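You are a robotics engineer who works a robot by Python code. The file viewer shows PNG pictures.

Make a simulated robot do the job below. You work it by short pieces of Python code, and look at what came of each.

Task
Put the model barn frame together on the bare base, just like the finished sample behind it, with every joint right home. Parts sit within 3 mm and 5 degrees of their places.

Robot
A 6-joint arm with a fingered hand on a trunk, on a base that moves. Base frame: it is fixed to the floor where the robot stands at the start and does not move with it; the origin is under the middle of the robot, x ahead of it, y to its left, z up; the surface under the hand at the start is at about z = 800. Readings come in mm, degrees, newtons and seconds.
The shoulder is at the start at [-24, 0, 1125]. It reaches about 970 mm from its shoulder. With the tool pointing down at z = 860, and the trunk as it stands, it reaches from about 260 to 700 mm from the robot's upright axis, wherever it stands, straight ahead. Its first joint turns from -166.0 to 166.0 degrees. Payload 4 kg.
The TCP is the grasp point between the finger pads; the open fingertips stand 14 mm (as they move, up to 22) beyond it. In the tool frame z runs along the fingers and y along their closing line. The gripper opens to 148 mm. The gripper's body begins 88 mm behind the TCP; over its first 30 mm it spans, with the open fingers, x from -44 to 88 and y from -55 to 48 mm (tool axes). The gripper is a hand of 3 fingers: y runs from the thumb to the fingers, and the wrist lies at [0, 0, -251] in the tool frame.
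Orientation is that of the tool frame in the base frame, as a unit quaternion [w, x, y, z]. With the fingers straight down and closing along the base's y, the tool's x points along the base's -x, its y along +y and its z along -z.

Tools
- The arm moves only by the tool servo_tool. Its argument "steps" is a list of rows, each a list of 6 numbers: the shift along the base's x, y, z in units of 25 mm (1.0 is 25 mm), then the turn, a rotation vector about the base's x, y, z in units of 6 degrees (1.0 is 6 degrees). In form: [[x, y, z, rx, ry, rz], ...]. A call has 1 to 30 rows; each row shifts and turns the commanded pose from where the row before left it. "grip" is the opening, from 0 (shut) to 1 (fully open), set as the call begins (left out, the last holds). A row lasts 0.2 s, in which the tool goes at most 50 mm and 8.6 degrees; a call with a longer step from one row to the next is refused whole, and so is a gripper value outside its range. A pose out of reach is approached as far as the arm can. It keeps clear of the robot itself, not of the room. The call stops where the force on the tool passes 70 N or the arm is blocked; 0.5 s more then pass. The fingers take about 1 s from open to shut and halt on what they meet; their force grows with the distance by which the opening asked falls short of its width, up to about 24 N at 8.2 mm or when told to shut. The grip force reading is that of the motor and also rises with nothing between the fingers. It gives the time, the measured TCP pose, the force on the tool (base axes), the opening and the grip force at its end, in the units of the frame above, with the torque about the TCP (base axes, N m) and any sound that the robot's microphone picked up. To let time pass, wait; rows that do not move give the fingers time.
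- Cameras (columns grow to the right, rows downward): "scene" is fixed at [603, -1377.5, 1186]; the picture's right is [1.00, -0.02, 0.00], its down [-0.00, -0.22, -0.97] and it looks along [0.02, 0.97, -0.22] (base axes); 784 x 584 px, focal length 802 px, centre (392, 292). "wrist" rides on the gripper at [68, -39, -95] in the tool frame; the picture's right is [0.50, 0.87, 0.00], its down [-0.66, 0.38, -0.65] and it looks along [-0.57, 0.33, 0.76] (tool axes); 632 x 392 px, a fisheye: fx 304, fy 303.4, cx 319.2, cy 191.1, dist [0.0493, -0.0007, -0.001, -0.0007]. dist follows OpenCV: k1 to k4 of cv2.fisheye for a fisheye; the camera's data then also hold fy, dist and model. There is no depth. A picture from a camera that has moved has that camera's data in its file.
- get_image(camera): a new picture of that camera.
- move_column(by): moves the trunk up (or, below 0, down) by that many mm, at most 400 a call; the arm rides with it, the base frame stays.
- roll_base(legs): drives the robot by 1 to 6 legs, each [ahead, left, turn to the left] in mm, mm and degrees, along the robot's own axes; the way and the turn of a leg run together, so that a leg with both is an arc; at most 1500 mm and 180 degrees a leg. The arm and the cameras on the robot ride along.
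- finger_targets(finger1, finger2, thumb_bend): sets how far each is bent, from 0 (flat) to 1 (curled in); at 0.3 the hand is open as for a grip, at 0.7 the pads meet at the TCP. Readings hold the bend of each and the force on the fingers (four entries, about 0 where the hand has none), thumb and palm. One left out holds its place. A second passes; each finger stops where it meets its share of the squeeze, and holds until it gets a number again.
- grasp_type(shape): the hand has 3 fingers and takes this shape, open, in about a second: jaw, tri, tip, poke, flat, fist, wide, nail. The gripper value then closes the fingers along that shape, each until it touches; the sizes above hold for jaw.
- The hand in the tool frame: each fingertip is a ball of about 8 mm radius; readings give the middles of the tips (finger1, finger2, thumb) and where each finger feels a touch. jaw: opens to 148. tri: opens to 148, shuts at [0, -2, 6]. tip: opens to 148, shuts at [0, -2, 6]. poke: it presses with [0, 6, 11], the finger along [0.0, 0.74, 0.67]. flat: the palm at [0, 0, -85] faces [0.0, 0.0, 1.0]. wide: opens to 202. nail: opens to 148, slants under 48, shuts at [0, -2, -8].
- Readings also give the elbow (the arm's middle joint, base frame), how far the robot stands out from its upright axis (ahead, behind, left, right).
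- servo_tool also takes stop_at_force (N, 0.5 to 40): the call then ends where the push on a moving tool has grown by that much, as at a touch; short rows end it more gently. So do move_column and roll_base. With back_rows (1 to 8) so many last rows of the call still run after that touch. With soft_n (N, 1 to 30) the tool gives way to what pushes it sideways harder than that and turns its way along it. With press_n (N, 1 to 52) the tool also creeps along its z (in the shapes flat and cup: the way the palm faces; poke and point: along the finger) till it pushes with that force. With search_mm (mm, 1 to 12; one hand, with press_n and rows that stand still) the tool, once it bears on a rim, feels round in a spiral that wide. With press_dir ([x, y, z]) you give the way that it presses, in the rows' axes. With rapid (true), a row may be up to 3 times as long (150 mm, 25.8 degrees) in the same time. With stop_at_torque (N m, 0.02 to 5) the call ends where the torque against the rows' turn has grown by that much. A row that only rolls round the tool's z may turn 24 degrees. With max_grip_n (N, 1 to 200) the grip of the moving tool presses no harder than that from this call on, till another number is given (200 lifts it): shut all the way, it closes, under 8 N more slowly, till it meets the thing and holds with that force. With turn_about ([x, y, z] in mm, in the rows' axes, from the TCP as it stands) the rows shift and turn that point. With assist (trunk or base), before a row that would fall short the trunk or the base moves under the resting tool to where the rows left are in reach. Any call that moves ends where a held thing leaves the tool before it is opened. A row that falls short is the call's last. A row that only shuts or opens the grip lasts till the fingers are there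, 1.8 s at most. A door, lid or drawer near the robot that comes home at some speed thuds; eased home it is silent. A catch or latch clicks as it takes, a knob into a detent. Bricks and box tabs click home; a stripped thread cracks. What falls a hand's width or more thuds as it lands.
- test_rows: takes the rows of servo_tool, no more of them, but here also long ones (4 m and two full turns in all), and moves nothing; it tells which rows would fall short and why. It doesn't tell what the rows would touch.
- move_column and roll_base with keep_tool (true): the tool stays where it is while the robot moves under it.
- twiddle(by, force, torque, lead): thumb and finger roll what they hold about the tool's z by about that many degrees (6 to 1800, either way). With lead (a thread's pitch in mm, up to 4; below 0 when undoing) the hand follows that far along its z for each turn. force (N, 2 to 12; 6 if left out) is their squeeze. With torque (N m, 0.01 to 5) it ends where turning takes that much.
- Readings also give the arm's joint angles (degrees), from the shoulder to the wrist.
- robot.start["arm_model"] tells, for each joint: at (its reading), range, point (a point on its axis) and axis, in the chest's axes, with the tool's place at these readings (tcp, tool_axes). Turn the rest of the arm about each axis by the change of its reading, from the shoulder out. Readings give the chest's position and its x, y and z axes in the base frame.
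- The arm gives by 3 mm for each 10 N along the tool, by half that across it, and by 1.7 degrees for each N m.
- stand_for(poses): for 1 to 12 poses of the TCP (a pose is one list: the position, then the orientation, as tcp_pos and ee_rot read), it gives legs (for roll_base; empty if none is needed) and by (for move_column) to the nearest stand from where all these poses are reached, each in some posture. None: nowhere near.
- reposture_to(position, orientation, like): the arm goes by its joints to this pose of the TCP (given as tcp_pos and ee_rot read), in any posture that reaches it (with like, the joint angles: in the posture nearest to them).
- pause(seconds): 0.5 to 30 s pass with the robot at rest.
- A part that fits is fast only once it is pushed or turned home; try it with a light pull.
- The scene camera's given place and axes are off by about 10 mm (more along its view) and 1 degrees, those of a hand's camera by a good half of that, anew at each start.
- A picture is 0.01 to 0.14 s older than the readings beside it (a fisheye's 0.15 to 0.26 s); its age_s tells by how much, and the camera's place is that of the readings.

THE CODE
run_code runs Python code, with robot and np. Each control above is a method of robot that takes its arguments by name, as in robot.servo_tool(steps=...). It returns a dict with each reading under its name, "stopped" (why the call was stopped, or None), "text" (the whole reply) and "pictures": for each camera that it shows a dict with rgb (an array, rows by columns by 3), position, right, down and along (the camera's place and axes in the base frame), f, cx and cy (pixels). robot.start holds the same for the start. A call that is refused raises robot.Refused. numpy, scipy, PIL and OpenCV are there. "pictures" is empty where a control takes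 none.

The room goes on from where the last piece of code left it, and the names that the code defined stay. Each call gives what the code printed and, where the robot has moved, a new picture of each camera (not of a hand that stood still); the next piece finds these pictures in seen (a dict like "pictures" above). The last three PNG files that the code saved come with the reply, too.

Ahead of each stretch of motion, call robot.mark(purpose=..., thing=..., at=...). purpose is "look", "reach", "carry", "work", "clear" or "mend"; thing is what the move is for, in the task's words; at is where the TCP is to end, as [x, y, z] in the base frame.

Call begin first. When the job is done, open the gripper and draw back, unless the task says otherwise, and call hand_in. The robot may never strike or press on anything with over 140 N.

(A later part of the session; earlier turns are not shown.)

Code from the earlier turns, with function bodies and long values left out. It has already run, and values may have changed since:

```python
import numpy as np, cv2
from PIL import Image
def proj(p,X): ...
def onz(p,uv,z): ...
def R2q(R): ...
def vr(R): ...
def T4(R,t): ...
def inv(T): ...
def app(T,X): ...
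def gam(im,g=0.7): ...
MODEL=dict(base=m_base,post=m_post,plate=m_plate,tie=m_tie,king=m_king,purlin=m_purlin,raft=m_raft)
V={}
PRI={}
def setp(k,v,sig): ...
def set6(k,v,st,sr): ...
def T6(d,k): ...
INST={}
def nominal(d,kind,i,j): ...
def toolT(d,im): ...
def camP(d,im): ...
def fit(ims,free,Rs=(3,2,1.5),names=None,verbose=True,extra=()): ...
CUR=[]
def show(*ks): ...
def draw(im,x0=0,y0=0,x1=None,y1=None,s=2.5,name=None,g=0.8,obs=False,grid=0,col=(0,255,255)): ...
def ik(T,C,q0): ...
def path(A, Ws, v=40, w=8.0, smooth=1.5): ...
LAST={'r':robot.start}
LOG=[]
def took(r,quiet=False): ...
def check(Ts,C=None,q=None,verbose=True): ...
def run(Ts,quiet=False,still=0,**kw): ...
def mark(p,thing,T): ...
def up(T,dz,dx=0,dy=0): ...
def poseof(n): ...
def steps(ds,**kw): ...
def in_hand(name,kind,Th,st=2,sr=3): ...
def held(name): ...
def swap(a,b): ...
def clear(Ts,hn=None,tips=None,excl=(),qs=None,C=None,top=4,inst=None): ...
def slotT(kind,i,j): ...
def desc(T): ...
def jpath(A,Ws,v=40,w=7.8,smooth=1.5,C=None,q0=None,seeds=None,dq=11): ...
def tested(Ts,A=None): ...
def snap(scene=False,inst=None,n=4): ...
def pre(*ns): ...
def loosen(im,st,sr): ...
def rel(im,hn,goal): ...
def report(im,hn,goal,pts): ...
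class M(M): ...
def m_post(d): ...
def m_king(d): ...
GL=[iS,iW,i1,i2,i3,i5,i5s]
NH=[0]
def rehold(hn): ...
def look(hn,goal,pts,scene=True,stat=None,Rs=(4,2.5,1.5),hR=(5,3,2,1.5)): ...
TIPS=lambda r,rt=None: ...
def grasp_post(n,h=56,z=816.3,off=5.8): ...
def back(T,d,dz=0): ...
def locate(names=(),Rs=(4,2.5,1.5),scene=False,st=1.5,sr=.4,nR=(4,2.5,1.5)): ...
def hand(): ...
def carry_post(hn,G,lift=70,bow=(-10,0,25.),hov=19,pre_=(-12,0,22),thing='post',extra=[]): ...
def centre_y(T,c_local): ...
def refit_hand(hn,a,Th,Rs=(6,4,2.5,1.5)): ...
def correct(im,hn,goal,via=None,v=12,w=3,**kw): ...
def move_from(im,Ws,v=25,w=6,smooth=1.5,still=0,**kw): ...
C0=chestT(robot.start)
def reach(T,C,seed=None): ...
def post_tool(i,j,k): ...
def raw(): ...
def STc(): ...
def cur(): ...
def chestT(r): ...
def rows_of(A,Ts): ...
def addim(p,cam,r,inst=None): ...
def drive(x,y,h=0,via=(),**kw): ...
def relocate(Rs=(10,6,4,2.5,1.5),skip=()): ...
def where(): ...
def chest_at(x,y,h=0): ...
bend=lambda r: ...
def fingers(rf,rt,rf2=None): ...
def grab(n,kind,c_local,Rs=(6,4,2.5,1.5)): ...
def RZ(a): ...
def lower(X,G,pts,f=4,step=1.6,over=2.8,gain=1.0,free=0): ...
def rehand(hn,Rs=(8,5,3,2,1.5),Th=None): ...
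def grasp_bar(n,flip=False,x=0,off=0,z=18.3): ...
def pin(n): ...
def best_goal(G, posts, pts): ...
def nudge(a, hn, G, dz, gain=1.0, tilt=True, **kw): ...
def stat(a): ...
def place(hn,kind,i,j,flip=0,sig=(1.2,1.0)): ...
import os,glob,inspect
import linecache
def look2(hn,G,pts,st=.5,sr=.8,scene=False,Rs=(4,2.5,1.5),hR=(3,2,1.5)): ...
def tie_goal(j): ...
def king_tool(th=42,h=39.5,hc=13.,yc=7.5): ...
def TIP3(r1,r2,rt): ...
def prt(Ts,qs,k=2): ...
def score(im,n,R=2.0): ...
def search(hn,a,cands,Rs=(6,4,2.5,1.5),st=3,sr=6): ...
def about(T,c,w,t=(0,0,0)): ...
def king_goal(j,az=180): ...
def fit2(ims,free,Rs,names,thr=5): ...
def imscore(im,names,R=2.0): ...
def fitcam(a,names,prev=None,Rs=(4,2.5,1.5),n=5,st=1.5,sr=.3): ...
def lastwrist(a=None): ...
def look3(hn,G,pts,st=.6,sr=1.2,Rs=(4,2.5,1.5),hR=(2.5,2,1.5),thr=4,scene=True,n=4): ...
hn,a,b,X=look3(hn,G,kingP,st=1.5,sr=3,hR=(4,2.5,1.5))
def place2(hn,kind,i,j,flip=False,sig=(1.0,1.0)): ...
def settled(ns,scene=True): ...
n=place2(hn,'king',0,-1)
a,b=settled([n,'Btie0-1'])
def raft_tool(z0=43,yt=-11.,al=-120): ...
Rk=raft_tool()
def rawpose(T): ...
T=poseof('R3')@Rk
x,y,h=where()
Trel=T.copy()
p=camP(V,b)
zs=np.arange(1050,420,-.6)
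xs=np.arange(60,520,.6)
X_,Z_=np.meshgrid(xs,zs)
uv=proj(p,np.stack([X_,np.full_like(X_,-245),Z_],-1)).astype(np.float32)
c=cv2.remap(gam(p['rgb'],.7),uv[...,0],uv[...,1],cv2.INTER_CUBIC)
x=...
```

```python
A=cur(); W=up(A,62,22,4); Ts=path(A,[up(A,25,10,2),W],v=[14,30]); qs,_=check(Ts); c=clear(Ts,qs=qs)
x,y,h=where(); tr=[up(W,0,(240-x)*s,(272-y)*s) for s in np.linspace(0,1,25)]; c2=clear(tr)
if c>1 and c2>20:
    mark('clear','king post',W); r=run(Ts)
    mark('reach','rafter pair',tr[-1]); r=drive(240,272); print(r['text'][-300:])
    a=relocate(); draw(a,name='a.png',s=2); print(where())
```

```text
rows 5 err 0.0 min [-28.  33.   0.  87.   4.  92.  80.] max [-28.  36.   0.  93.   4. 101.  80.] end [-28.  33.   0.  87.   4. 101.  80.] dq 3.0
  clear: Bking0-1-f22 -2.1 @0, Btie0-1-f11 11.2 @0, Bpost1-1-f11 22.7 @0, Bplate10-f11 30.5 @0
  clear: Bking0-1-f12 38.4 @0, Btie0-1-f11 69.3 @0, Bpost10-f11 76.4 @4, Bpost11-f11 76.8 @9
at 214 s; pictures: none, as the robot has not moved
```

```python
A=cur(); W=up(A,62,22,6); Ts=path(A,[up(A,3,2,3.5),up(A,25,10,5),W],v=[5,16,30],smooth=1); qs,_=check(Ts); c=clear(Ts,qs=qs); print(app(inv(poseof('Bking0-1'))@toolT(V,a),LAST['r']['fingertips']))
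if c>0:
    mark('clear','king post',W); r=run(Ts)
    mark('reach','rafter pair',tr[-1]); r=drive(240,272); print(r['text'][-300:])
    a=relocate(); draw(a,name='a.png',s=2); print(where())
```

```text
rows 5 err 0.0 min [-29.  34.   0.  86.   4.  91.  80.] max [-28.  36.   0.  93.   4. 101.  80.] end [-28.  34.   0.  86.   4. 101.  80.] dq 4.0
  clear: Bking0-1-f22 -3.4 @0, Btie0-1-f11 8.7 @0, Bpost1-1-f11 21.1 @0, Bplate10-f11 28.2 @0
[[ 19.03   6.47  21.03]
 [  0.63 -18.24  48.89]
 [ -7.63  28.62  42.  ]]
at 214 s; pictures: none, as the robot has not moved
```

```python
A=cur(); W=up(A,62,22,-5); Ts=path(A,[up(A,3,3,-4.5),up(A,25,10,-5),W],v=[5,16,30],smooth=1); qs,_=check(Ts); c=clear(Ts,qs=qs)
if c>-0.5:
    mark('clear','king post',W); r=run(Ts)
    mark('reach','rafter pair',tr[-1]); r=drive(240,272); print(r['text'][-300:])
    a=relocate(); draw(a,name='a.png',s=2); print(where())
```

```text
rows 5 err 0.0 min [-28.  33.   0.  88.   3.  91.  79.] max [-27.  36.   0.  93.   4. 100.  80.] end [-27.  33.   0.  88.   3. 100.  79.] dq 4.0
  clear: Bking0-1-f22 0.1 @0, Btie0-1-f11 8.5 @0, Bpost1-1-f11 20.2 @0, Bplate10-f11 28.0 @0
t 215.6 stop None tcp [530.9, -56.3, 1043.4] F [-0.7, -0.6, 0.2] Tq [-0.03, 0.0, -0.03] grip 24.5 0.2
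t 220.4 stop None tcp [543.3, 454.7, 1042.7] F [0.1, 0.0, 0.0] Tq [-0.02, 0.0, 0.02] grip 24.5 0.0
  legs [[17.0, 517.1, 0.0]] at [242.9, 265.3, 0.5] dt 4.8 chest [185.9, 265.7, 1128.9]
bow: [459.7, 375.4, 1390.2]
trunk travel left (down, up): [-275.0, 42.0]
robot x, y, heading: [242.9, 265.3, 0.5]
stands out: [547.0, 278.0, 351.0, 260.0]
chest position: [185.9, 265.7, 1128.9]
chest axes: [[0.9912, 0.0051, -0.1322], [-0.0052, 1.0, -0.0007], [0.1322, 0.0014, 0.9912]]
stops so far: 1
n 1001 med 0.178 step 0.005
n 998 med 0.168 step 0.115
st3.x=0.52(0.96)  st3.y=-2.02(1.24)  st3.z=-1.02(0.60)  st3.a=-0.05(0.20)  im127.0=-0.09(0.64)  im127.1=-0.00(0.69)  im127.2=-0.07(0.65)  im127.3=-0.09(0.14)  im127.4=-0.03(0.05)  im127.5=0.08(0.13)
(np.float64(241.42725568883063), np.float64(263.26175288198226), np.float64(0.24250577022964104))
at 220 s; pictures: scene, wrist, a.png
```

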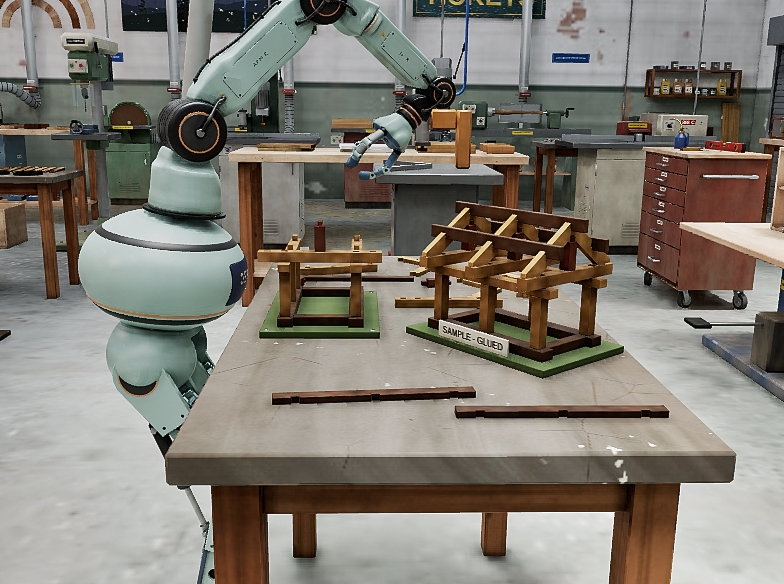

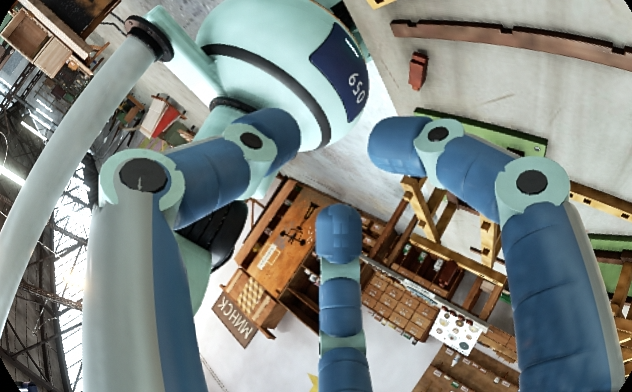

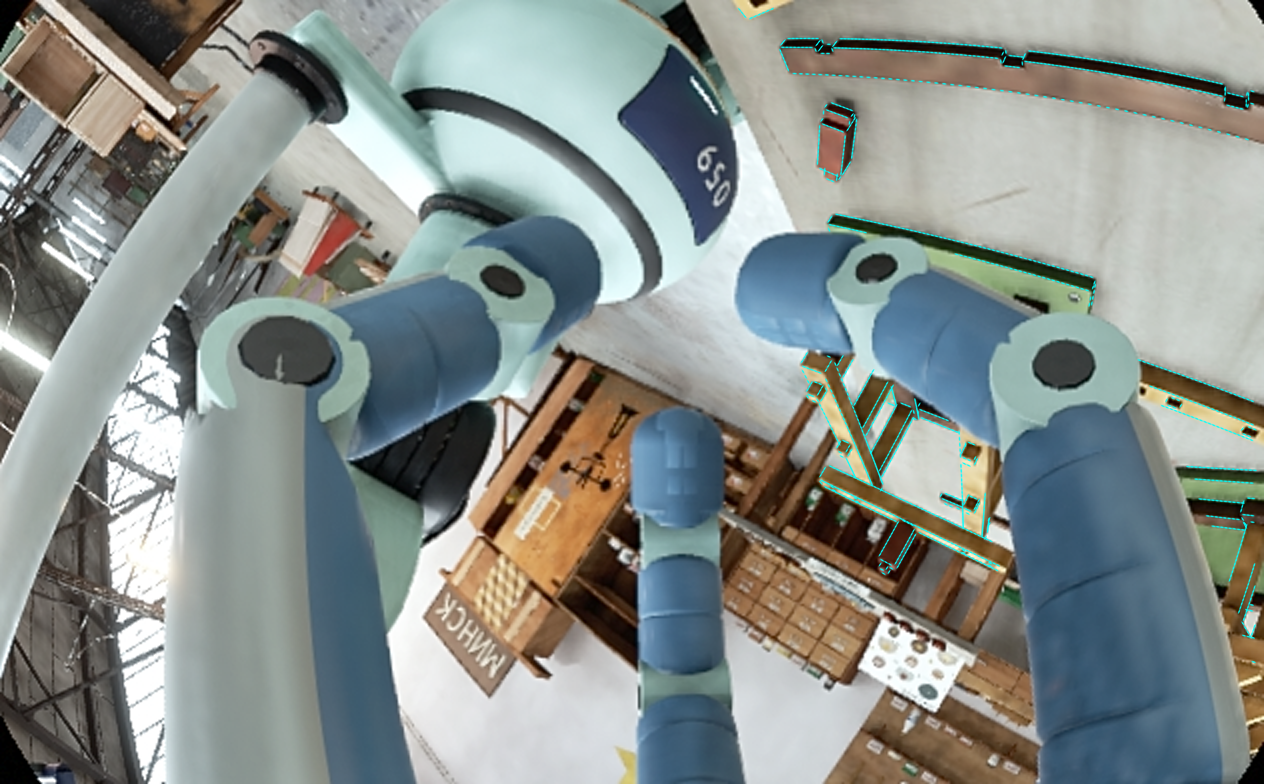

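```python
GL.append(a); C=chestT(LAST['r'])
Rk=raft_tool(31.5,-11.); Gp=poseof('R3')@Rk; Hp=up(Gp,36); print(desc(Gp),reach(Gp,C),reach(Hp,C)); clear([Gp],tips=TIPS(52),top=5)
for j in(-1,0,1):
    Tg=slotT('raft',0,j)@RZ(180)@raft_tool(43); print(j,reach(Tg,C),reach(up(Tg,50),C))
A=cur(); Ts,qs=jpath(A,[np.array([0,0,20.]),up(Hp,25,-12,5),Hp],v=[0,48,20]); c=clear(Ts,qs=qs,tips=TIPS(52)); ok=tested(Ts+[Gp]); prt(Ts,qs)
if ok and c>8:
    mark('reach','rafter pair',Gp); r=run(Ts,still=2,grip=0.595); hand(); a=locate(['R3'],Rs=(6,4,2.5,1.5),nR=(6,4,2.5,1.5)); GL.append(a); draw(a,name='a.png',s=2)
```

```text
[916.23 301.26 815.09] rot [173.08  49.44   0.  ] [[-3, 68, 0, 39, 0, 65, 61]] [[-3, 65, 0, 41, 0, 67, 61]]
  clear: R3-f12 -1.5 @0, table-f12 0.5 @0, R2-f22 17.8 @0, T2-f21 112.9 @0, K3-th1 134.4 @0
-1 [[12, 44, 0, 141, 77, -91, 72], [12, 44, 0, 141, -103, 91, -108]] [[12, 34, 0, 144, 76, -90, 66], [12, 34, 0, 144, -104, 90, -114]]
0 [[-9, 44, 0, 142, 97, -89, 73], [-9, 44, 0, 142, -83, 89, -107]] [[-9, 34, 0, 145, 97, -90, 67], [-9, 34, 0, 145, -83, 90, -113]]
1 [[-28, 44, 0, 137, -64, 90, -112], [-28, 44, 0, 137, 116, -90, 68]] [[-28, 35, 0, 140, -63, 93, -117], [-28, 35, 0, 140, 117, -93, 63]]
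  rows 12 min [-25.  32.   0.  41.  -0.  66.  61.] max [-3. 65.  0. 87.  3. 99. 79.] end [-3. 65.  0. 41. -0. 67. 61.]
  clear: R3-f12 27.4 @11, table-f22 36.5 @11, R2-f22 36.5 @11, K3-f22 112.0 @7
  test: every row is in reach
[[ 559  447 1038  -68  -22  -70  -25   32    0   87    3   99   79]
 [ 640  414 1013  -55  -10  -83  -18   35    0   81    2   91   75]
 [ 721  381  980  -40   -3  -92  -12   40    0   73    1   83   71]
 [ 800  349  940  -23   -1  -97   -8   47    0   64    1   75   67]
 [ 876  318  895   -7    0 -100   -4   55    0   53    0   68   63]
 [ 913  302  857    0    0 -100   -3   63    0   43    0   67   61]]
t 223.3 stop None tcp [916.7, 303.1, 853.1] F [-0.1, 0.1, 0.7] Tq [0.0, 0.0, -0.01] grip 87.9 0.0
  bend [0.46, 0.46, 0.47] forces [0.0, 0.0, 0.1, 0.0, 0.1, 0.0] tips [[45.6, 26.2, 5.4], [-44.9, 25.5, 6.4], [0.8, -52.0, 5.8]] touch None
n 1124 med 0.129 step 0.003
im128.0=0.87(0.07)  im128.1=-1.34(0.08)  im128.2=0.46(0.10)  im128.3=0.11(0.01)  im128.4=-0.02(0.02)  im128.5=0.10(0.01)
n 470 med 0.44 step 0.002
R3.x=885.03(0.03)  R3.y=300.01(0.04)  R3.a=-88.26(0.03)
at 223 s; pictures: scene, wrist, a.png
```

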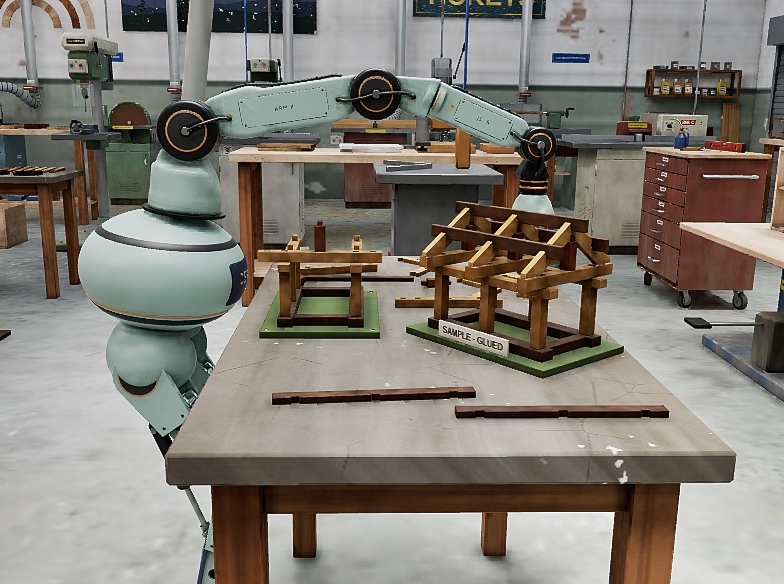

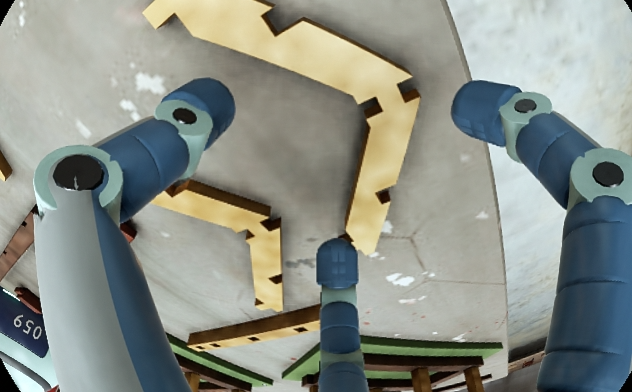

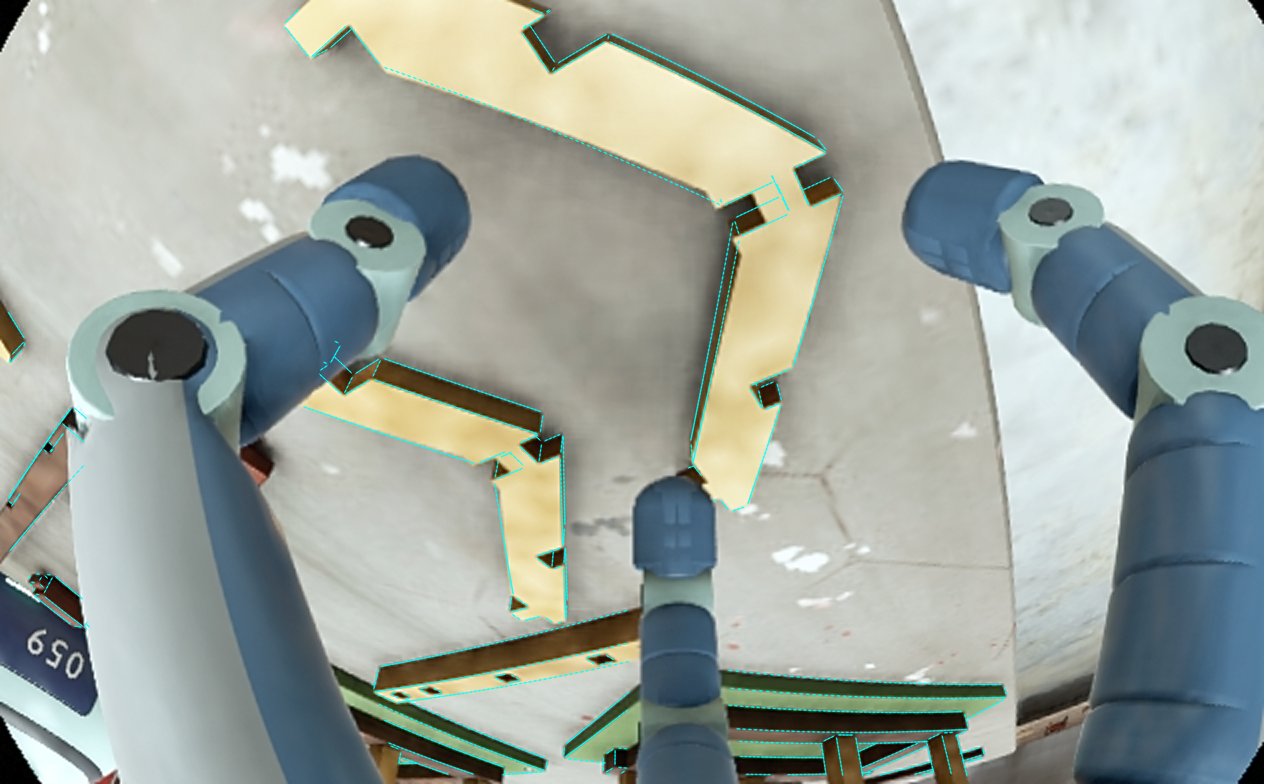

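```python
def m_raft(d):
    m=M(); t=d['r_t']/2; k=d['r_k']; kb=d['r_kb']; top=lambda x:d['r_top']-k*x; bot=lambda x:d['r_bot']-kb*x
    n=d['r_nw']/2; px=d['r_px']; f=d['foot']; w=d['r_fw']/2; e=d['r_end']; s=d['r_sw']/2; xb=d['r_bot']/kb; zs=d['r_seat']; xs=(d['r_bot']-zs)/kb
    h=[(n,d['r_nz']),(n,top(n)),(px-n,top(px-n)),(px-n,d['r_pz']),(px+n,d['r_pz']),(px+n,top(px+n)),(e,top(e)),(e,0),(f+w,0),(f+w,-d['r_fl']),(f-w,-d['r_fl']),(f-w,0),(xb,0),(xs,zs),(s,zs),(s,d['r_sz'])]
    m.prism(h+[(-x,z) for x,z in h[::-1]],-t,t,1,solid=False)
    for g in(-1,1):
        for q in([(n,zs),(n,top(n)),(px-n,top(px-n)),(px-n,bot(px-n)),(xs,zs)],[(px-n,bot(px-n)),(px-n,d['r_pz']),(px+n,d['r_pz']),(px+n,bot(px+n))],[(px+n,bot(px+n)),(px+n,top(px+n)),(e,top(e)),(e,0),(xb,0)],[(f+w,0),(f+w,-d['r_fl']),(f-w,-d['r_fl']),(f-w,0)]):
            m.prism([(g*x,z) for x,z in q],-t,t,1,edges=False)
    m.box(-n,n,-t,t,d['r_sz'],d['r_nz'],edges=False)
    return m
p=camP(V,a); Tr=poseof('R3'); xs=np.arange(-110,110,.2); zs=np.arange(85,-20,-.2); X_,Z_=np.meshgrid(xs,zs)
uv=proj(p,app(Tr,np.stack([X_,np.full_like(X_,-5),Z_],-1))).astype(np.float32); c=cv2.remap(p['rgb'],uv[...,0],uv[...,1],cv2.INTER_CUBIC)
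for x in range(-100,110,10):
    for z in range(-10,85,10): cv2.drawMarker(c,(int((x+110)*5),int((85-z)*5)),(255,0,255),0,5,1)
Image.fromarray(c).save('b.png')
setp('r_kb',.70,.05); setp('r_seat',44,1); setp('r_sz',53,2); setp('r_bot',50.5,2); MODEL['raft']=m_raft
for k in('r_top','r_sw','r_nw','r_px','r_fw','r_nz','r_pz'): PRI[k]=(V[k],.5)
PRI['r_k']=(V['r_k'],.02)
fit([a],lambda k:k.startswith('r_') or k=='c_raft' or k.split('.')[0] in('R3','R2'),Rs=(4,2.5,1.5,1.5),names=['R3','R2']); show('r_','R3','c_raft'); draw(a,130,0,440,270,4,'a.png');
```

```text
n 768 med 0.128 step 0.048
n 773 med 0.126 step 0.006
r_t=9.99(0.07)  r_k=0.68(0.00)  r_top=75.82(0.09)  r_bot=50.88(0.16)  r_nw=10.75(0.07)  r_px=54.88(0.05)  r_fw=9.12(0.15)  r_end=102.00(0.08)  r_sw=8.75(0.14)  r_nz=63.83(0.09)  r_pz=28.80(0.11)  r_fl=12.00(0.06)  r_sz=53.02(0.09)  R3.x=885.26(0.06)  R3.y=300.12(0.04)  R3.a=-88.19(0.03)  c_raft=0.16(0.07)  r_kb=0.73(0.00)  r_seat=43.97(0.11)
at 223 s; pictures: b.png, a.png
```

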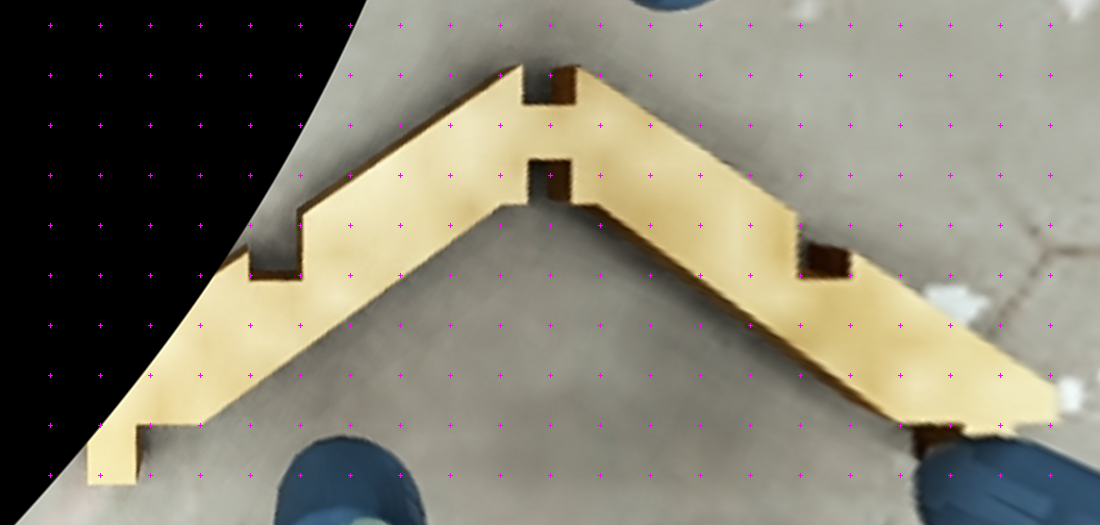

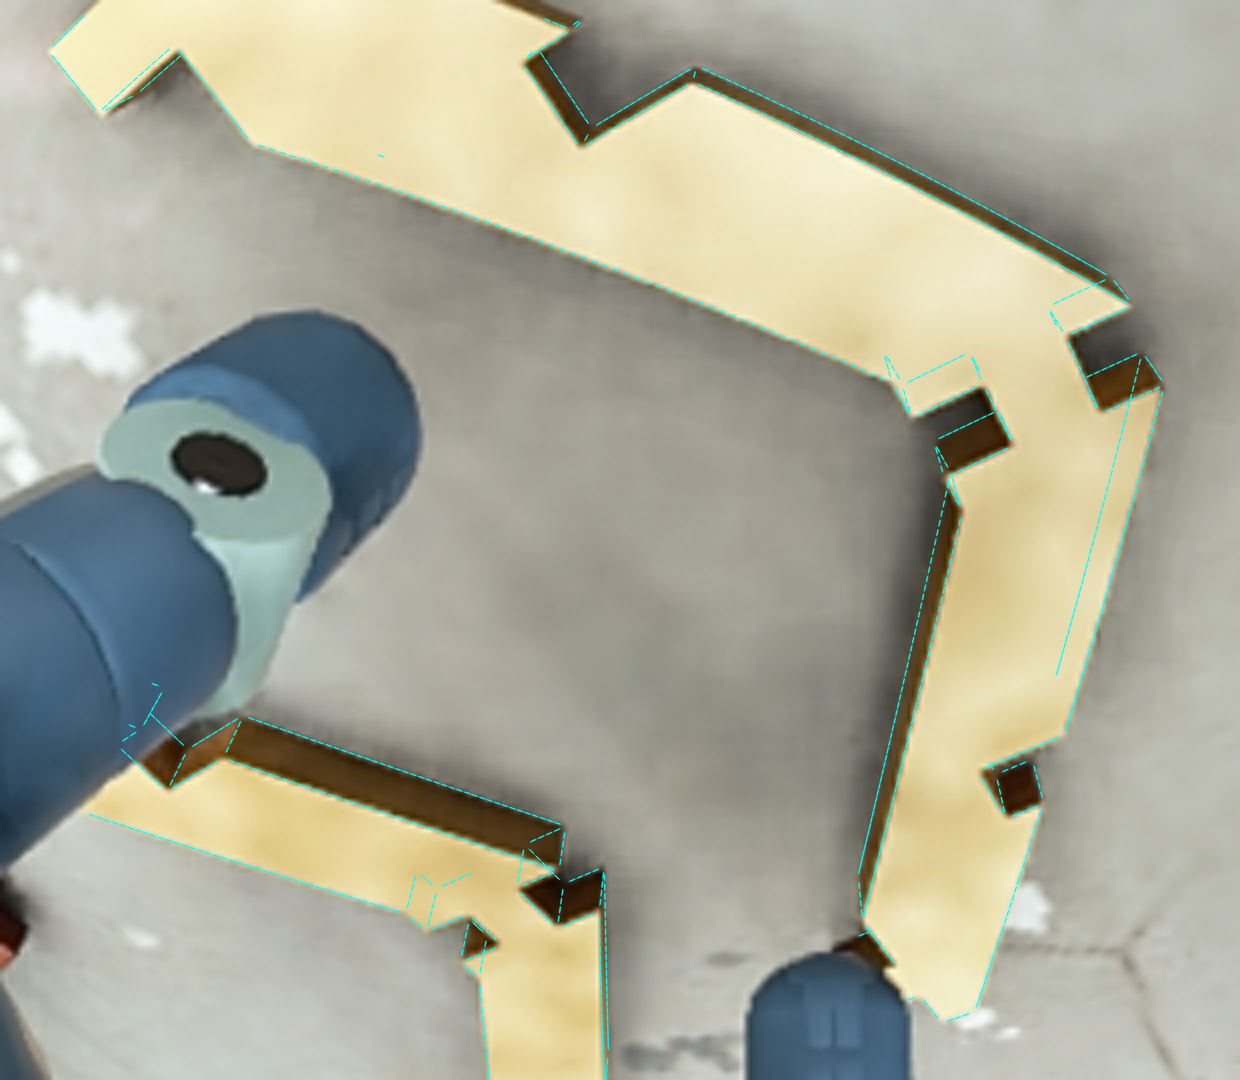

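```python
src=inspect.getsource(m_raft).replace("[(n,zs),(n,top(n)),(px-n,top(px-n)),(px-n,bot(px-n)),(xs,zs)]","[(n,zs),(n,top(n)),(xs,top(xs)),(xs,zs)],[(xs,zs),(xs,top(xs)),(px-n,top(px-n)),(px-n,bot(px-n))]")
exec(src); MODEL['raft']=m_raft
fit([a],lambda k:k.startswith('r_') or k=='c_raft' or k.split('.')[0] in('R3','R2'),Rs=(2,1.5),names=['R3','R2']); show('r_','R3')
Rk=raft_tool(30.3,-12.5); Gp=poseof('R3')@Rk; print(desc(Gp))
r=move_from(a,[up(Gp,8),Gp],v=[20,8],still=2); a=locate([]); T=toolT(V,a); print(T[:3,3]-Gp[:3,3],vr(T[:3,:3]@Gp[:3,:3].T),app(T,LAST['r']['fingertips'])[:,2]-V['tz']); hand()
draw(a,name='a.png',s=2);
```

```text
n 770 med 0.126 step 0.015
r_t=10.00(0.07)  r_k=0.68(0.00)  r_top=75.81(0.10)  r_bot=50.94(0.16)  r_nw=10.74(0.07)  r_px=54.89(0.05)  r_fw=9.11(0.15)  r_end=102.00(0.08)  r_sw=8.75(0.14)  r_nz=63.83(0.09)  r_pz=28.80(0.11)  r_fl=12.00(0.06)  r_sz=53.03(0.09)  R3.x=885.25(0.06)  R3.y=300.11(0.04)  R3.a=-88.19(0.03)  r_kb=0.73(0.00)  r_seat=44.03(0.09)
[915.54 301.07 816.59] rot [173.11  49.33   0.  ]
t 224.5 stop None tcp [916.4, 302.0, 816.8] F [-0.2, 0.1, 0.5] Tq [-0.02, 0.0, -0.05] grip 87.9 0.0
n 1193 med 0.12 step 0.005
im129.0=0.53(0.02)  im129.1=-2.54(0.02)  im129.2=-0.07(0.04)  im129.3=0.04(0.02)  im129.4=0.06(0.01)  im129.5=0.08(0.01)
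[-0.18  0.66 -0.95] [-0.11 -0.04 -0.04] [11.18 10.22 10.65]
  bend [0.46, 0.46, 0.47] forces [0.0, 0.1, 0.0, 0.0, 0.0, 0.0] tips [[45.6, 26.2, 5.4], [-44.9, 25.5, 6.4], [0.8, -52.0, 5.8]] touch None
at 225 s; pictures: scene, wrist, a.png
```

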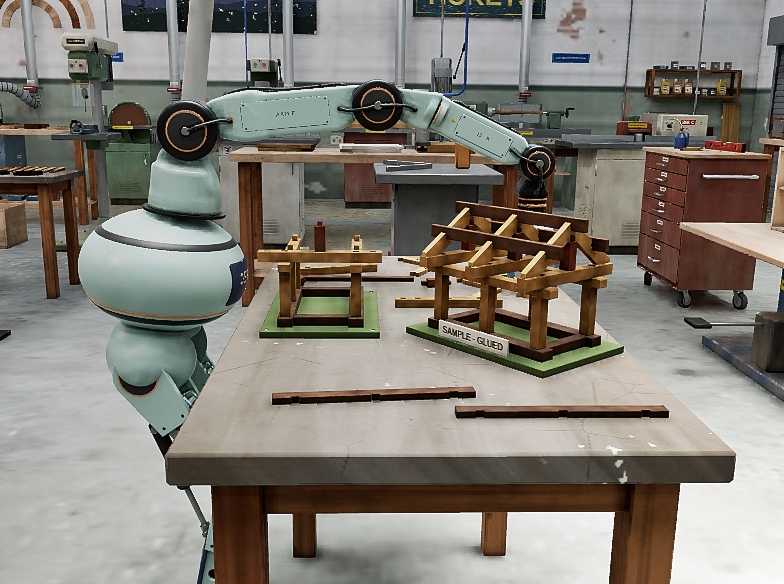

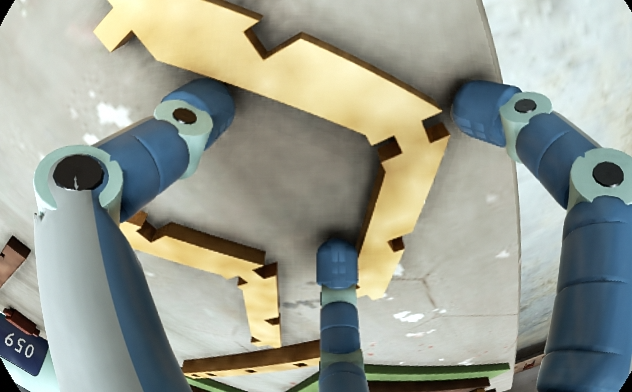

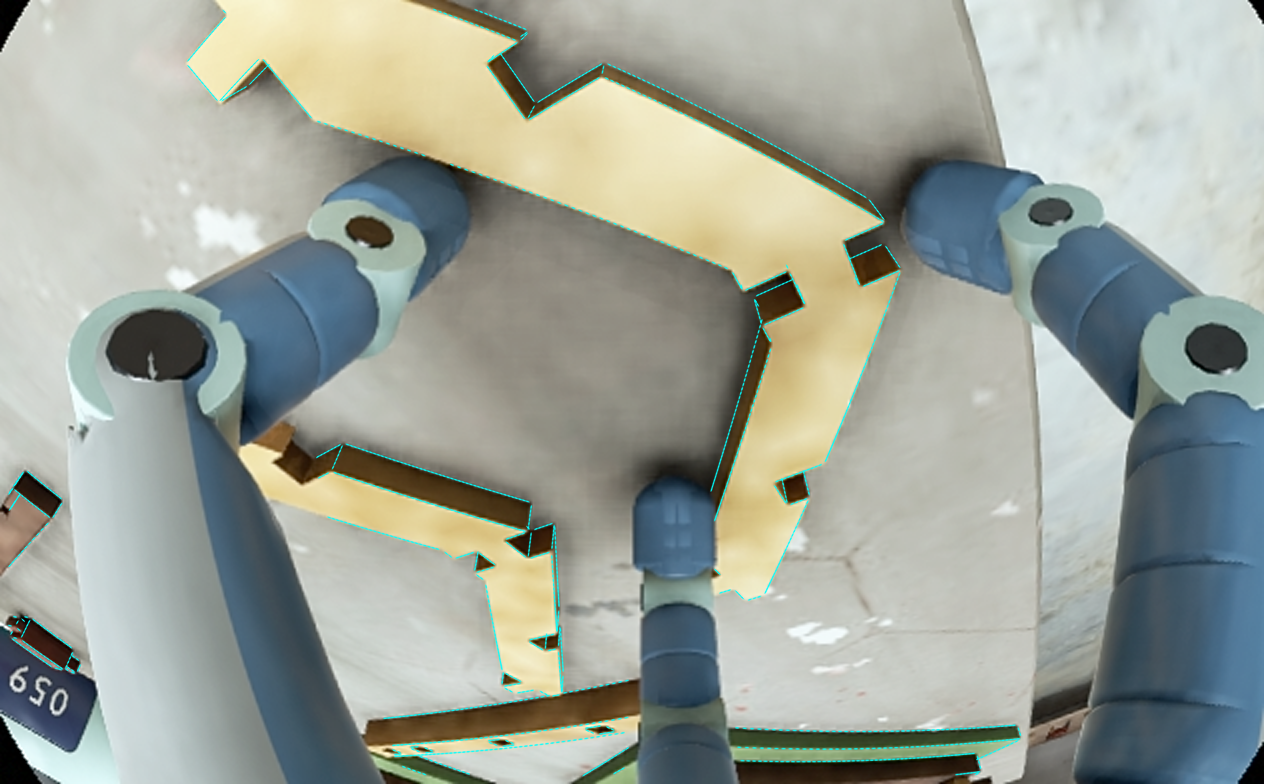

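```python
r=steps([[0,-.3,-.9]]+[[0,0,-.8]]*5,stop_at_force=2.0); hand()
a=locate([]); T=toolT(V,a); print('z',T[2,3]-V['tz'],vr(T[:3,:3]@Gp[:3,:3].T),app(T,LAST['r']['fingertips'])[:,2]-V['tz'])
r=fingers(46,30,30)
a=locate(['R3']); T=toolT(V,a); print('z',T[2,3]-V['tz'],app(T,LAST['r']['fingertips'])[:,2]-V['tz']); draw(a,name='a.png',s=2);
```

```text
t 225.9 stop stopped in row 4: the force on the tool changed by as much as was asked; the commanded pose now lies on the row's line, as far along as the tool got tcp [917.3, 301.5, 815.2] F [0.4, 0.1, -0.3] Tq [-0.02, -0.02, 0.01] grip 87.9 0.0
  bend [0.46, 0.46, 0.47] forces [0.1, 0.2, 0.0, 0.1, 0.1, 0.0] tips [[45.6, 26.2, 5.4], [-44.9, 25.5, 6.4], [0.8, -52.0, 5.8]] touch None
n 1195 med 0.114 step 0.001
im130.0=0.35(0.02)  im130.1=-2.18(0.02)  im130.2=-0.29(0.03)  im130.3=-0.03(0.02)  im130.4=0.03(0.01)  im130.5=0.13(0.01)
z 14.95261476917267 [-0.12 -0.05 -0.03] [9.59 8.63 9.04]
t 227.2 stop None tcp [917.4, 301.5, 815.3] F [0.2, -0.5, 0.1] Tq [0.01, 0.02, 0.02] grip 51.2 0.2
  bend [0.5, 0.59, 0.58] forces [0.2, 0.3, 0.0, 0.0, 0.0, 0.0] tips [[38.6, 23.8, 5.5], [-25.3, 13.7, 5.7], [-0.3, -29.8, 6.1]] touch None
n 612 med 0.109 step 0.007
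im131.0=0.50(0.10)  im131.1=-2.20(0.07)  im131.2=-0.31(0.09)  im131.3=-0.05(0.02)  im131.4=0.08(0.02)  im131.5=0.11(0.02)
n 524 med 0.125 step 0.0
R3.x=884.27(0.02)  R3.y=300.01(0.02)  R3.a=-88.49(0.02)
z 15.01771496769436 [9.59 9.34 8.84]
at 227 s; pictures: scene, wrist, a.png
```

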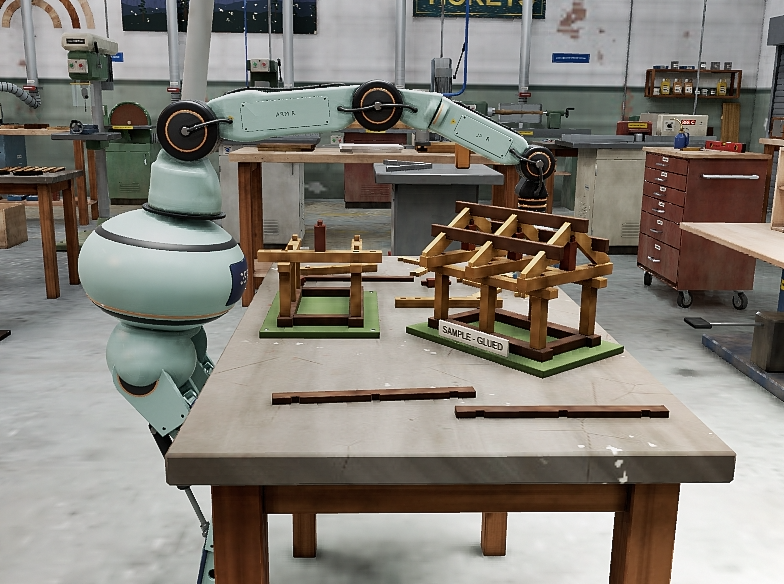

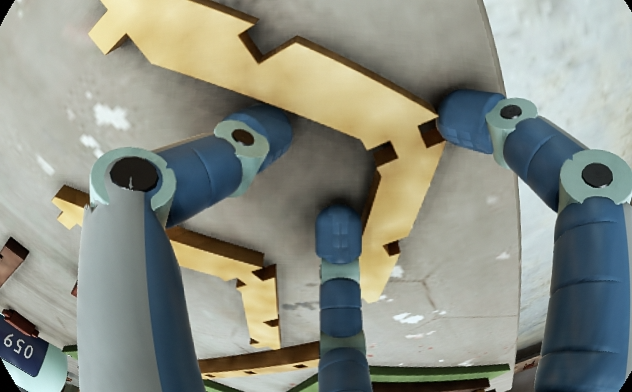

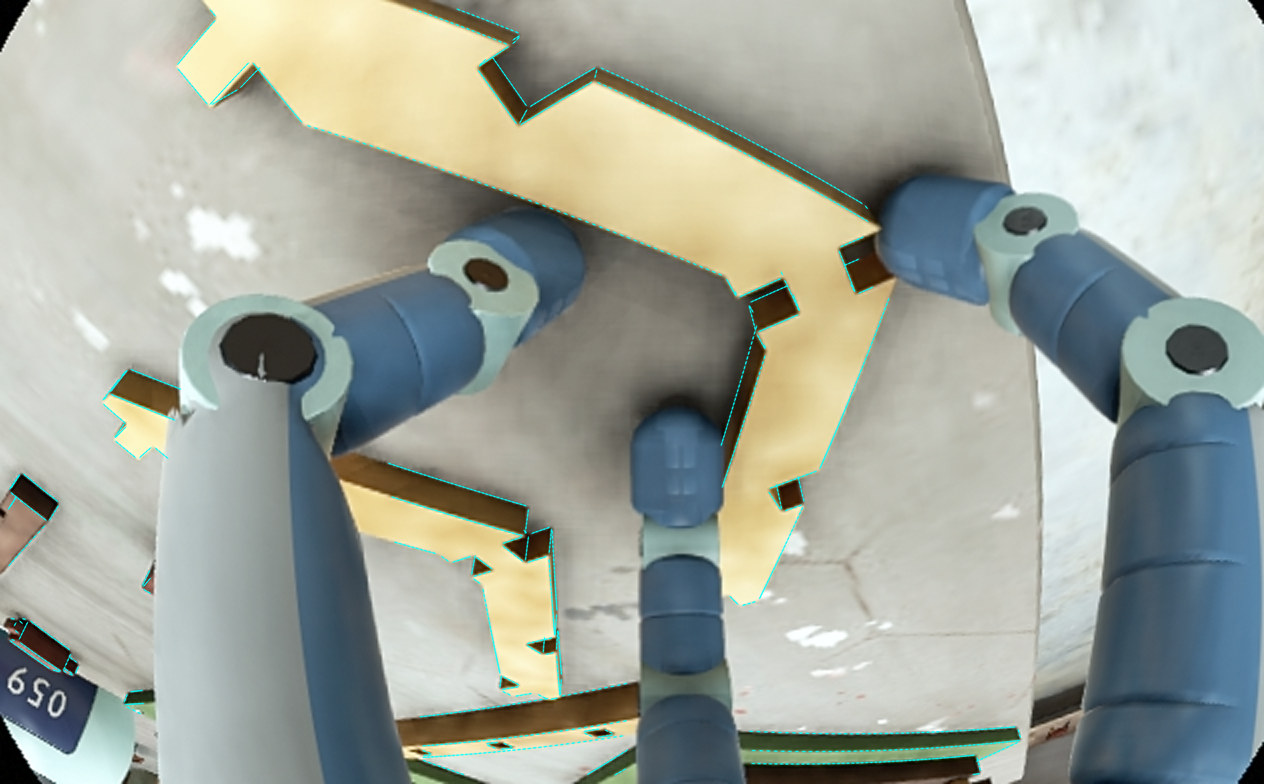

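```python
r=took(robot.finger_targets(finger1=bend(31))); hand()
T=cur(); V['R3.x']-=8; a=locate(['R3'],nR=(10,6,4,2.5,1.5)); print(score(a,'R3'))
NH[0]+=1; hn='R3h%d_'%NH[0]; in_hand(hn,'raft',inv(toolT(V,a))@poseof('R3')); swap('R3',hn); a['inst']=list(CUR); fit([a],pre(hn),Rs=(3,2,1.5),names=[hn]); show(hn); print(score(a,hn))
def inpart(hn): 
    r=LAST['r']; Hi=inv(held(hn)); print('  tips in part',app(Hi,r['fingertips']).round(1).tolist(),'touch',[None if t is None else app(Hi,t).round(1).tolist() for t in (r.get('touch') or [])])
inpart(hn); draw(a,name='a.png',s=2);
```

```text
t 228.7 stop None tcp [916.1, 301.2, 814.7] F [-0.7, 0.4, 1.7] Tq [-0.02, -0.08, -0.05] grip 38.8 10.3
  bend [0.57, 0.58, 0.57] forces [13.6, 3.7, 0.0, 0.0, 3.0, 0.0] tips [[28.5, 15.6, 7.7], [-25.4, 16.9, 6.1], [-0.1, -29.8, 5.0]] touch [[28.9, 16.0, 7.7], [-22.8, 21.7, 6.1], [5.5, -30.9, 4.8]]
n 609 med 0.118 step 0.009
im132.0=1.09(0.09)  im132.1=-2.78(0.07)  im132.2=-0.16(0.09)  im132.3=-0.02(0.02)  im132.4=0.06(0.02)  im132.5=0.02(0.02)
n 516 med 0.275 step 0.004
R3.x=877.43(0.03)  R3.y=298.64(0.03)  R3.a=-87.06(0.03)
330.4271386800789
n 516 med 0.122 step 0.003
R3h57_.0=-0.20(0.03)  R3h57_.1=-0.58(0.08)  R3h57_.2=0.06(0.03)  R3h57_.3=-0.50(0.14)  R3h57_.4=0.31(0.03)  R3h57_.5=0.26(0.05)
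417.48520686644434
  tips in part [[-0.7, -2.9, 70.8], [26.7, -4.2, 24.3], [-26.5, -4.9, 23.6]] touch [[-0.6, -2.9, 71.3], [29.6, -4.2, 28.9], [-30.1, -5.1, 28.0]]
at 229 s; pictures: scene, wrist, a.png
```

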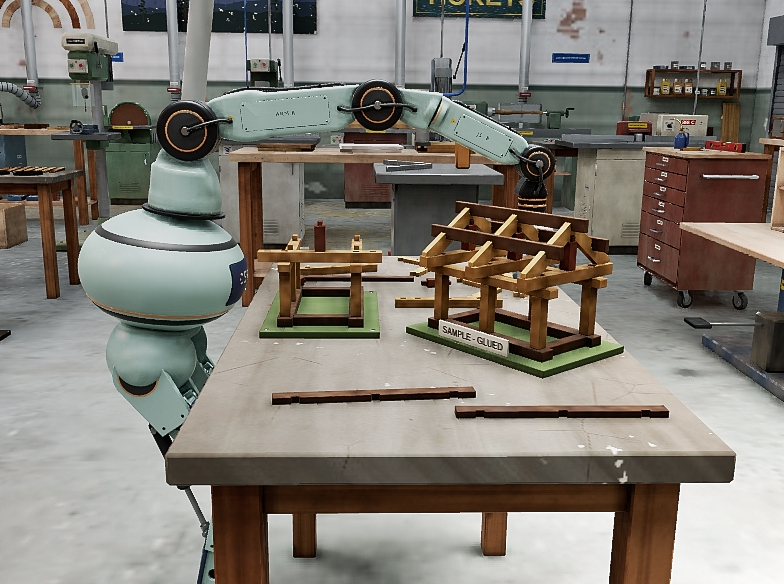

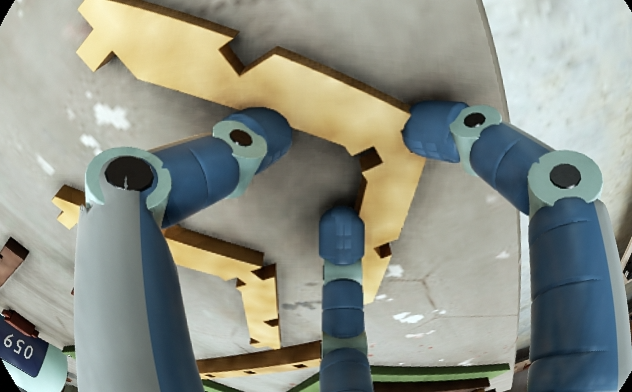

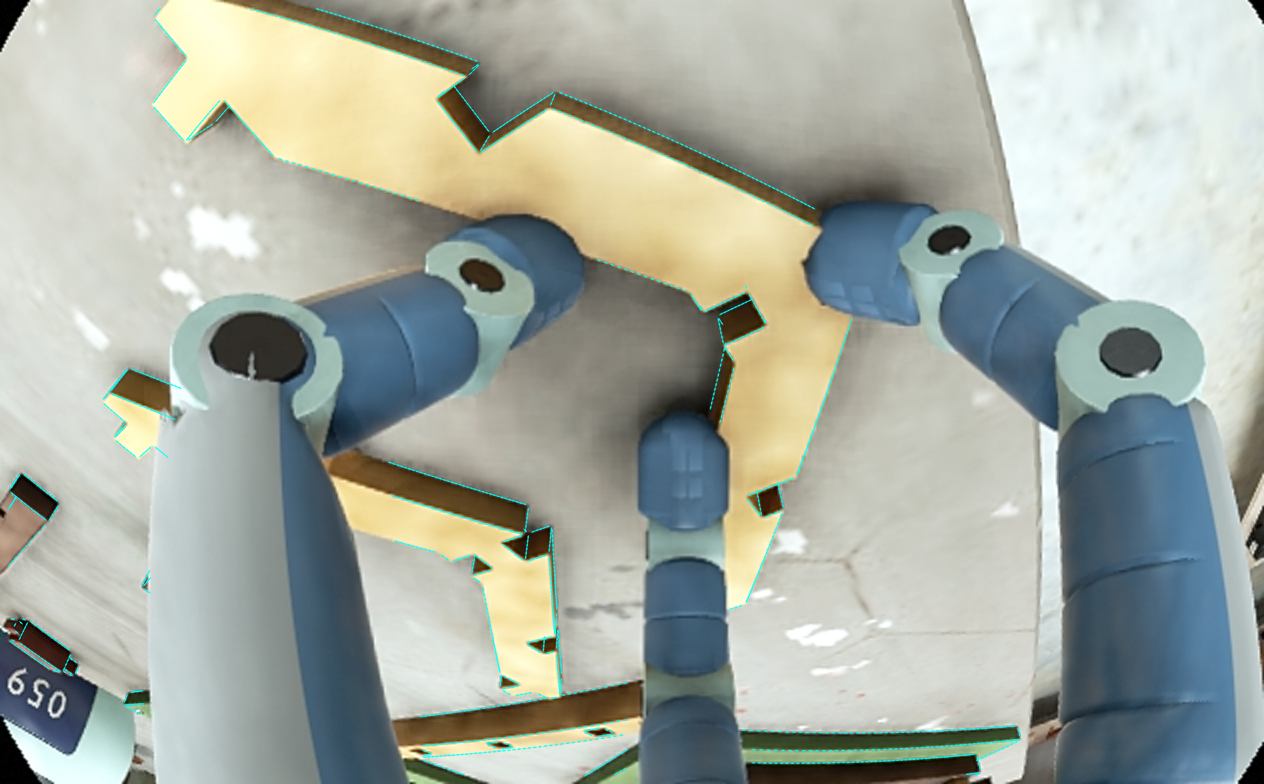

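```python
mark('mend','rafter pair',cur())
r=took(robot.finger_targets(finger1=bend(50))); hand()
H0=held(hn).copy(); hn=rehold(hn); pv=lastwrist(); a=snap(); fitcam(a,[m for m in CUR if m!=hn],pv,n=2)
H=search(hn,a,[H0@T4(np.eye(3),[0,0,d]) for d in (0,5,10,14,18)]); print(desc(inv(H0)@H)); inpart(hn); print(desc(inv(poseof('R3'))@toolT(V,a)@H)); draw(a,name='a.png',s=2);
```

```text
t 229.9 stop None tcp [916.8, 301.2, 815.6] F [0.2, -0.2, 0.0] Tq [0.01, 0.03, -0.01] grip 58.4 3.7
  bend [0.45, 0.58, 0.58] forces [7.5, 0.2, 0.1, 0.0, 0.0, 0.0] tips [[46.1, 26.2, 5.9], [-25.4, 14.9, 6.0], [-0.2, -30.2, 6.1]] touch [[46.0, 26.8, 5.9], None, None]
n 602 med 0.108 step 0.0
  cam scores [499, 499] [ 0.63 -2.44  0.45 -0.02  0.03  0.07]
  scores [163, 30, 21, 17, 16]
n 343 med 0.362 step 0.013
[-0.83 -4.11 20.92] rot [-0.62  0.34  2.14]
  tips in part [[0.3, -1.6, 70.3], [25.7, -1.1, 2.5], [-25.9, 1.3, 2.3]] touch [[0.9, -1.7, 70.5], None, None]
[-1.   -3.95 20.85] rot [-1.27  0.64  2.43]
at 230 s; pictures: scene, wrist, a.png
```

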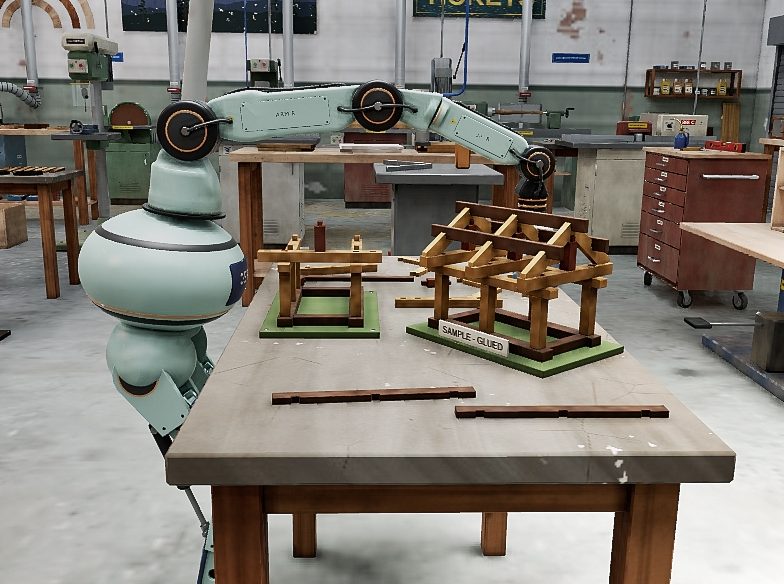

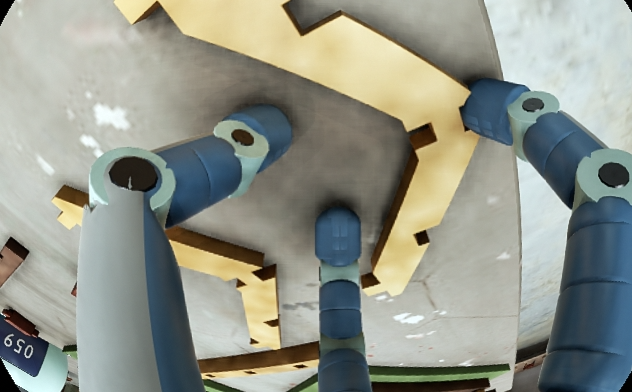

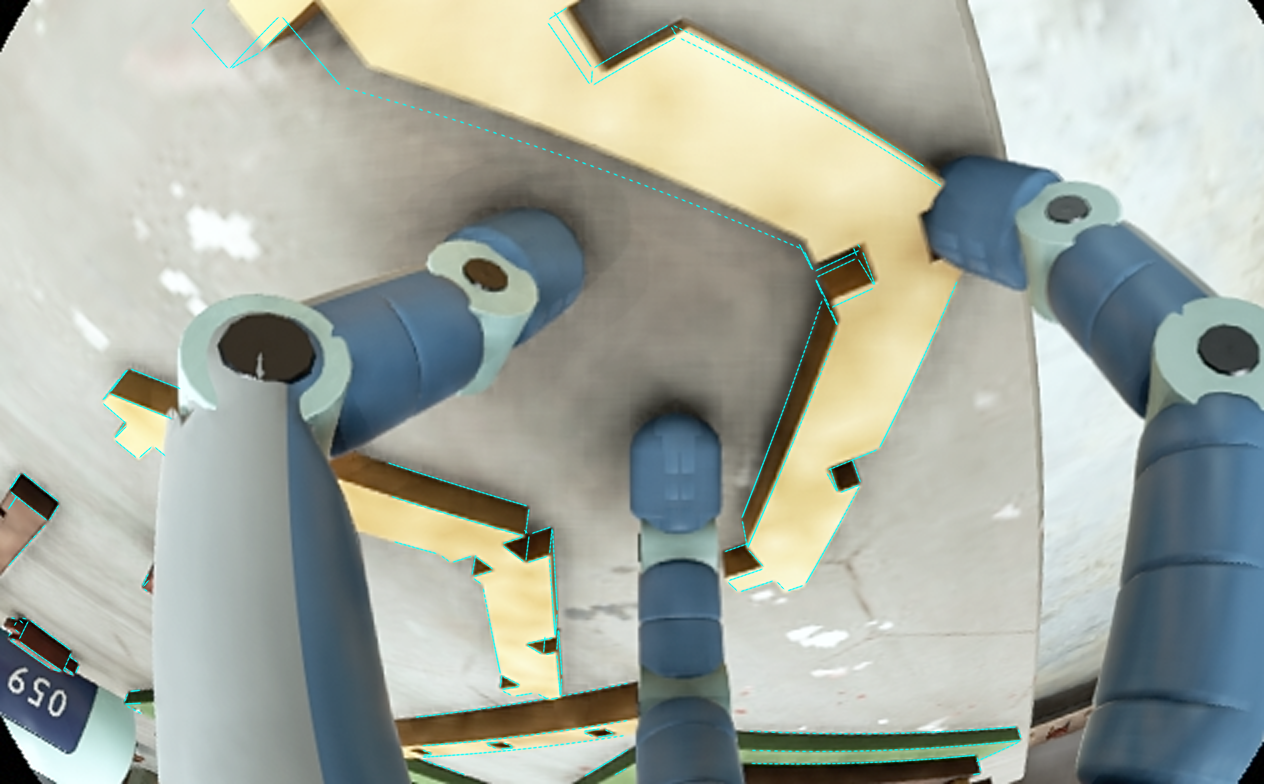

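```python
r=took(robot.finger_targets(finger1=bend(35))); hand()
hn=rehold(hn); pv=lastwrist(); a=snap(); fitcam(a,[m for m in CUR if m!=hn],pv,n=2)
H=search(hn,a,[about(H0,[0,-2,70.5],[ax,ay,0],[0,dy,3]) for ax in (0,-4,-8,4) for ay in(0,3) for dy in(-1.5,)],Rs=(10,6,4,2.5,1.5)); print(desc(inv(H0)@H)); inpart(hn); print(desc(inv(poseof('R3'))@toolT(V,a)@H)); draw(a,name='a.png',s=2);
```

```text
t 230.9 stop None tcp [916.8, 301.1, 815.6] F [0.5, 0.0, 0.7] Tq [0.0, 0.02, 0.0] grip 43.9 4.1
  bend [0.54, 0.58, 0.58] forces [7.7, 0.2, 0.1, 0.0, 0.0, 0.0] tips [[31.5, 18.7, 5.1], [-25.4, 14.9, 6.0], [-0.2, -30.2, 6.1]] touch [[32.0, 18.9, 5.0], None, None]
n 602 med 0.109 step 0.0
  cam scores [499, 499] [ 0.65 -2.49  0.42 -0.02  0.04  0.07]
  scores [396, 396, 396, 396, 117, 116, 105, 46]
n 502 med 0.116 step 0.0
[-1.09 -0.08  4.7 ] rot [ 1.36  1.32 -0.3 ]
  tips in part [[0.0, -3.8, 70.3], [25.6, -3.6, 19.3], [-26.1, -3.4, 18.2]] touch [[-0.1, -3.9, 70.8], None, None]
[-1.37 -0.12  4.63] rot [ 0.71  1.61 -0.02]
at 231 s; pictures: scene, wrist, a.png
```

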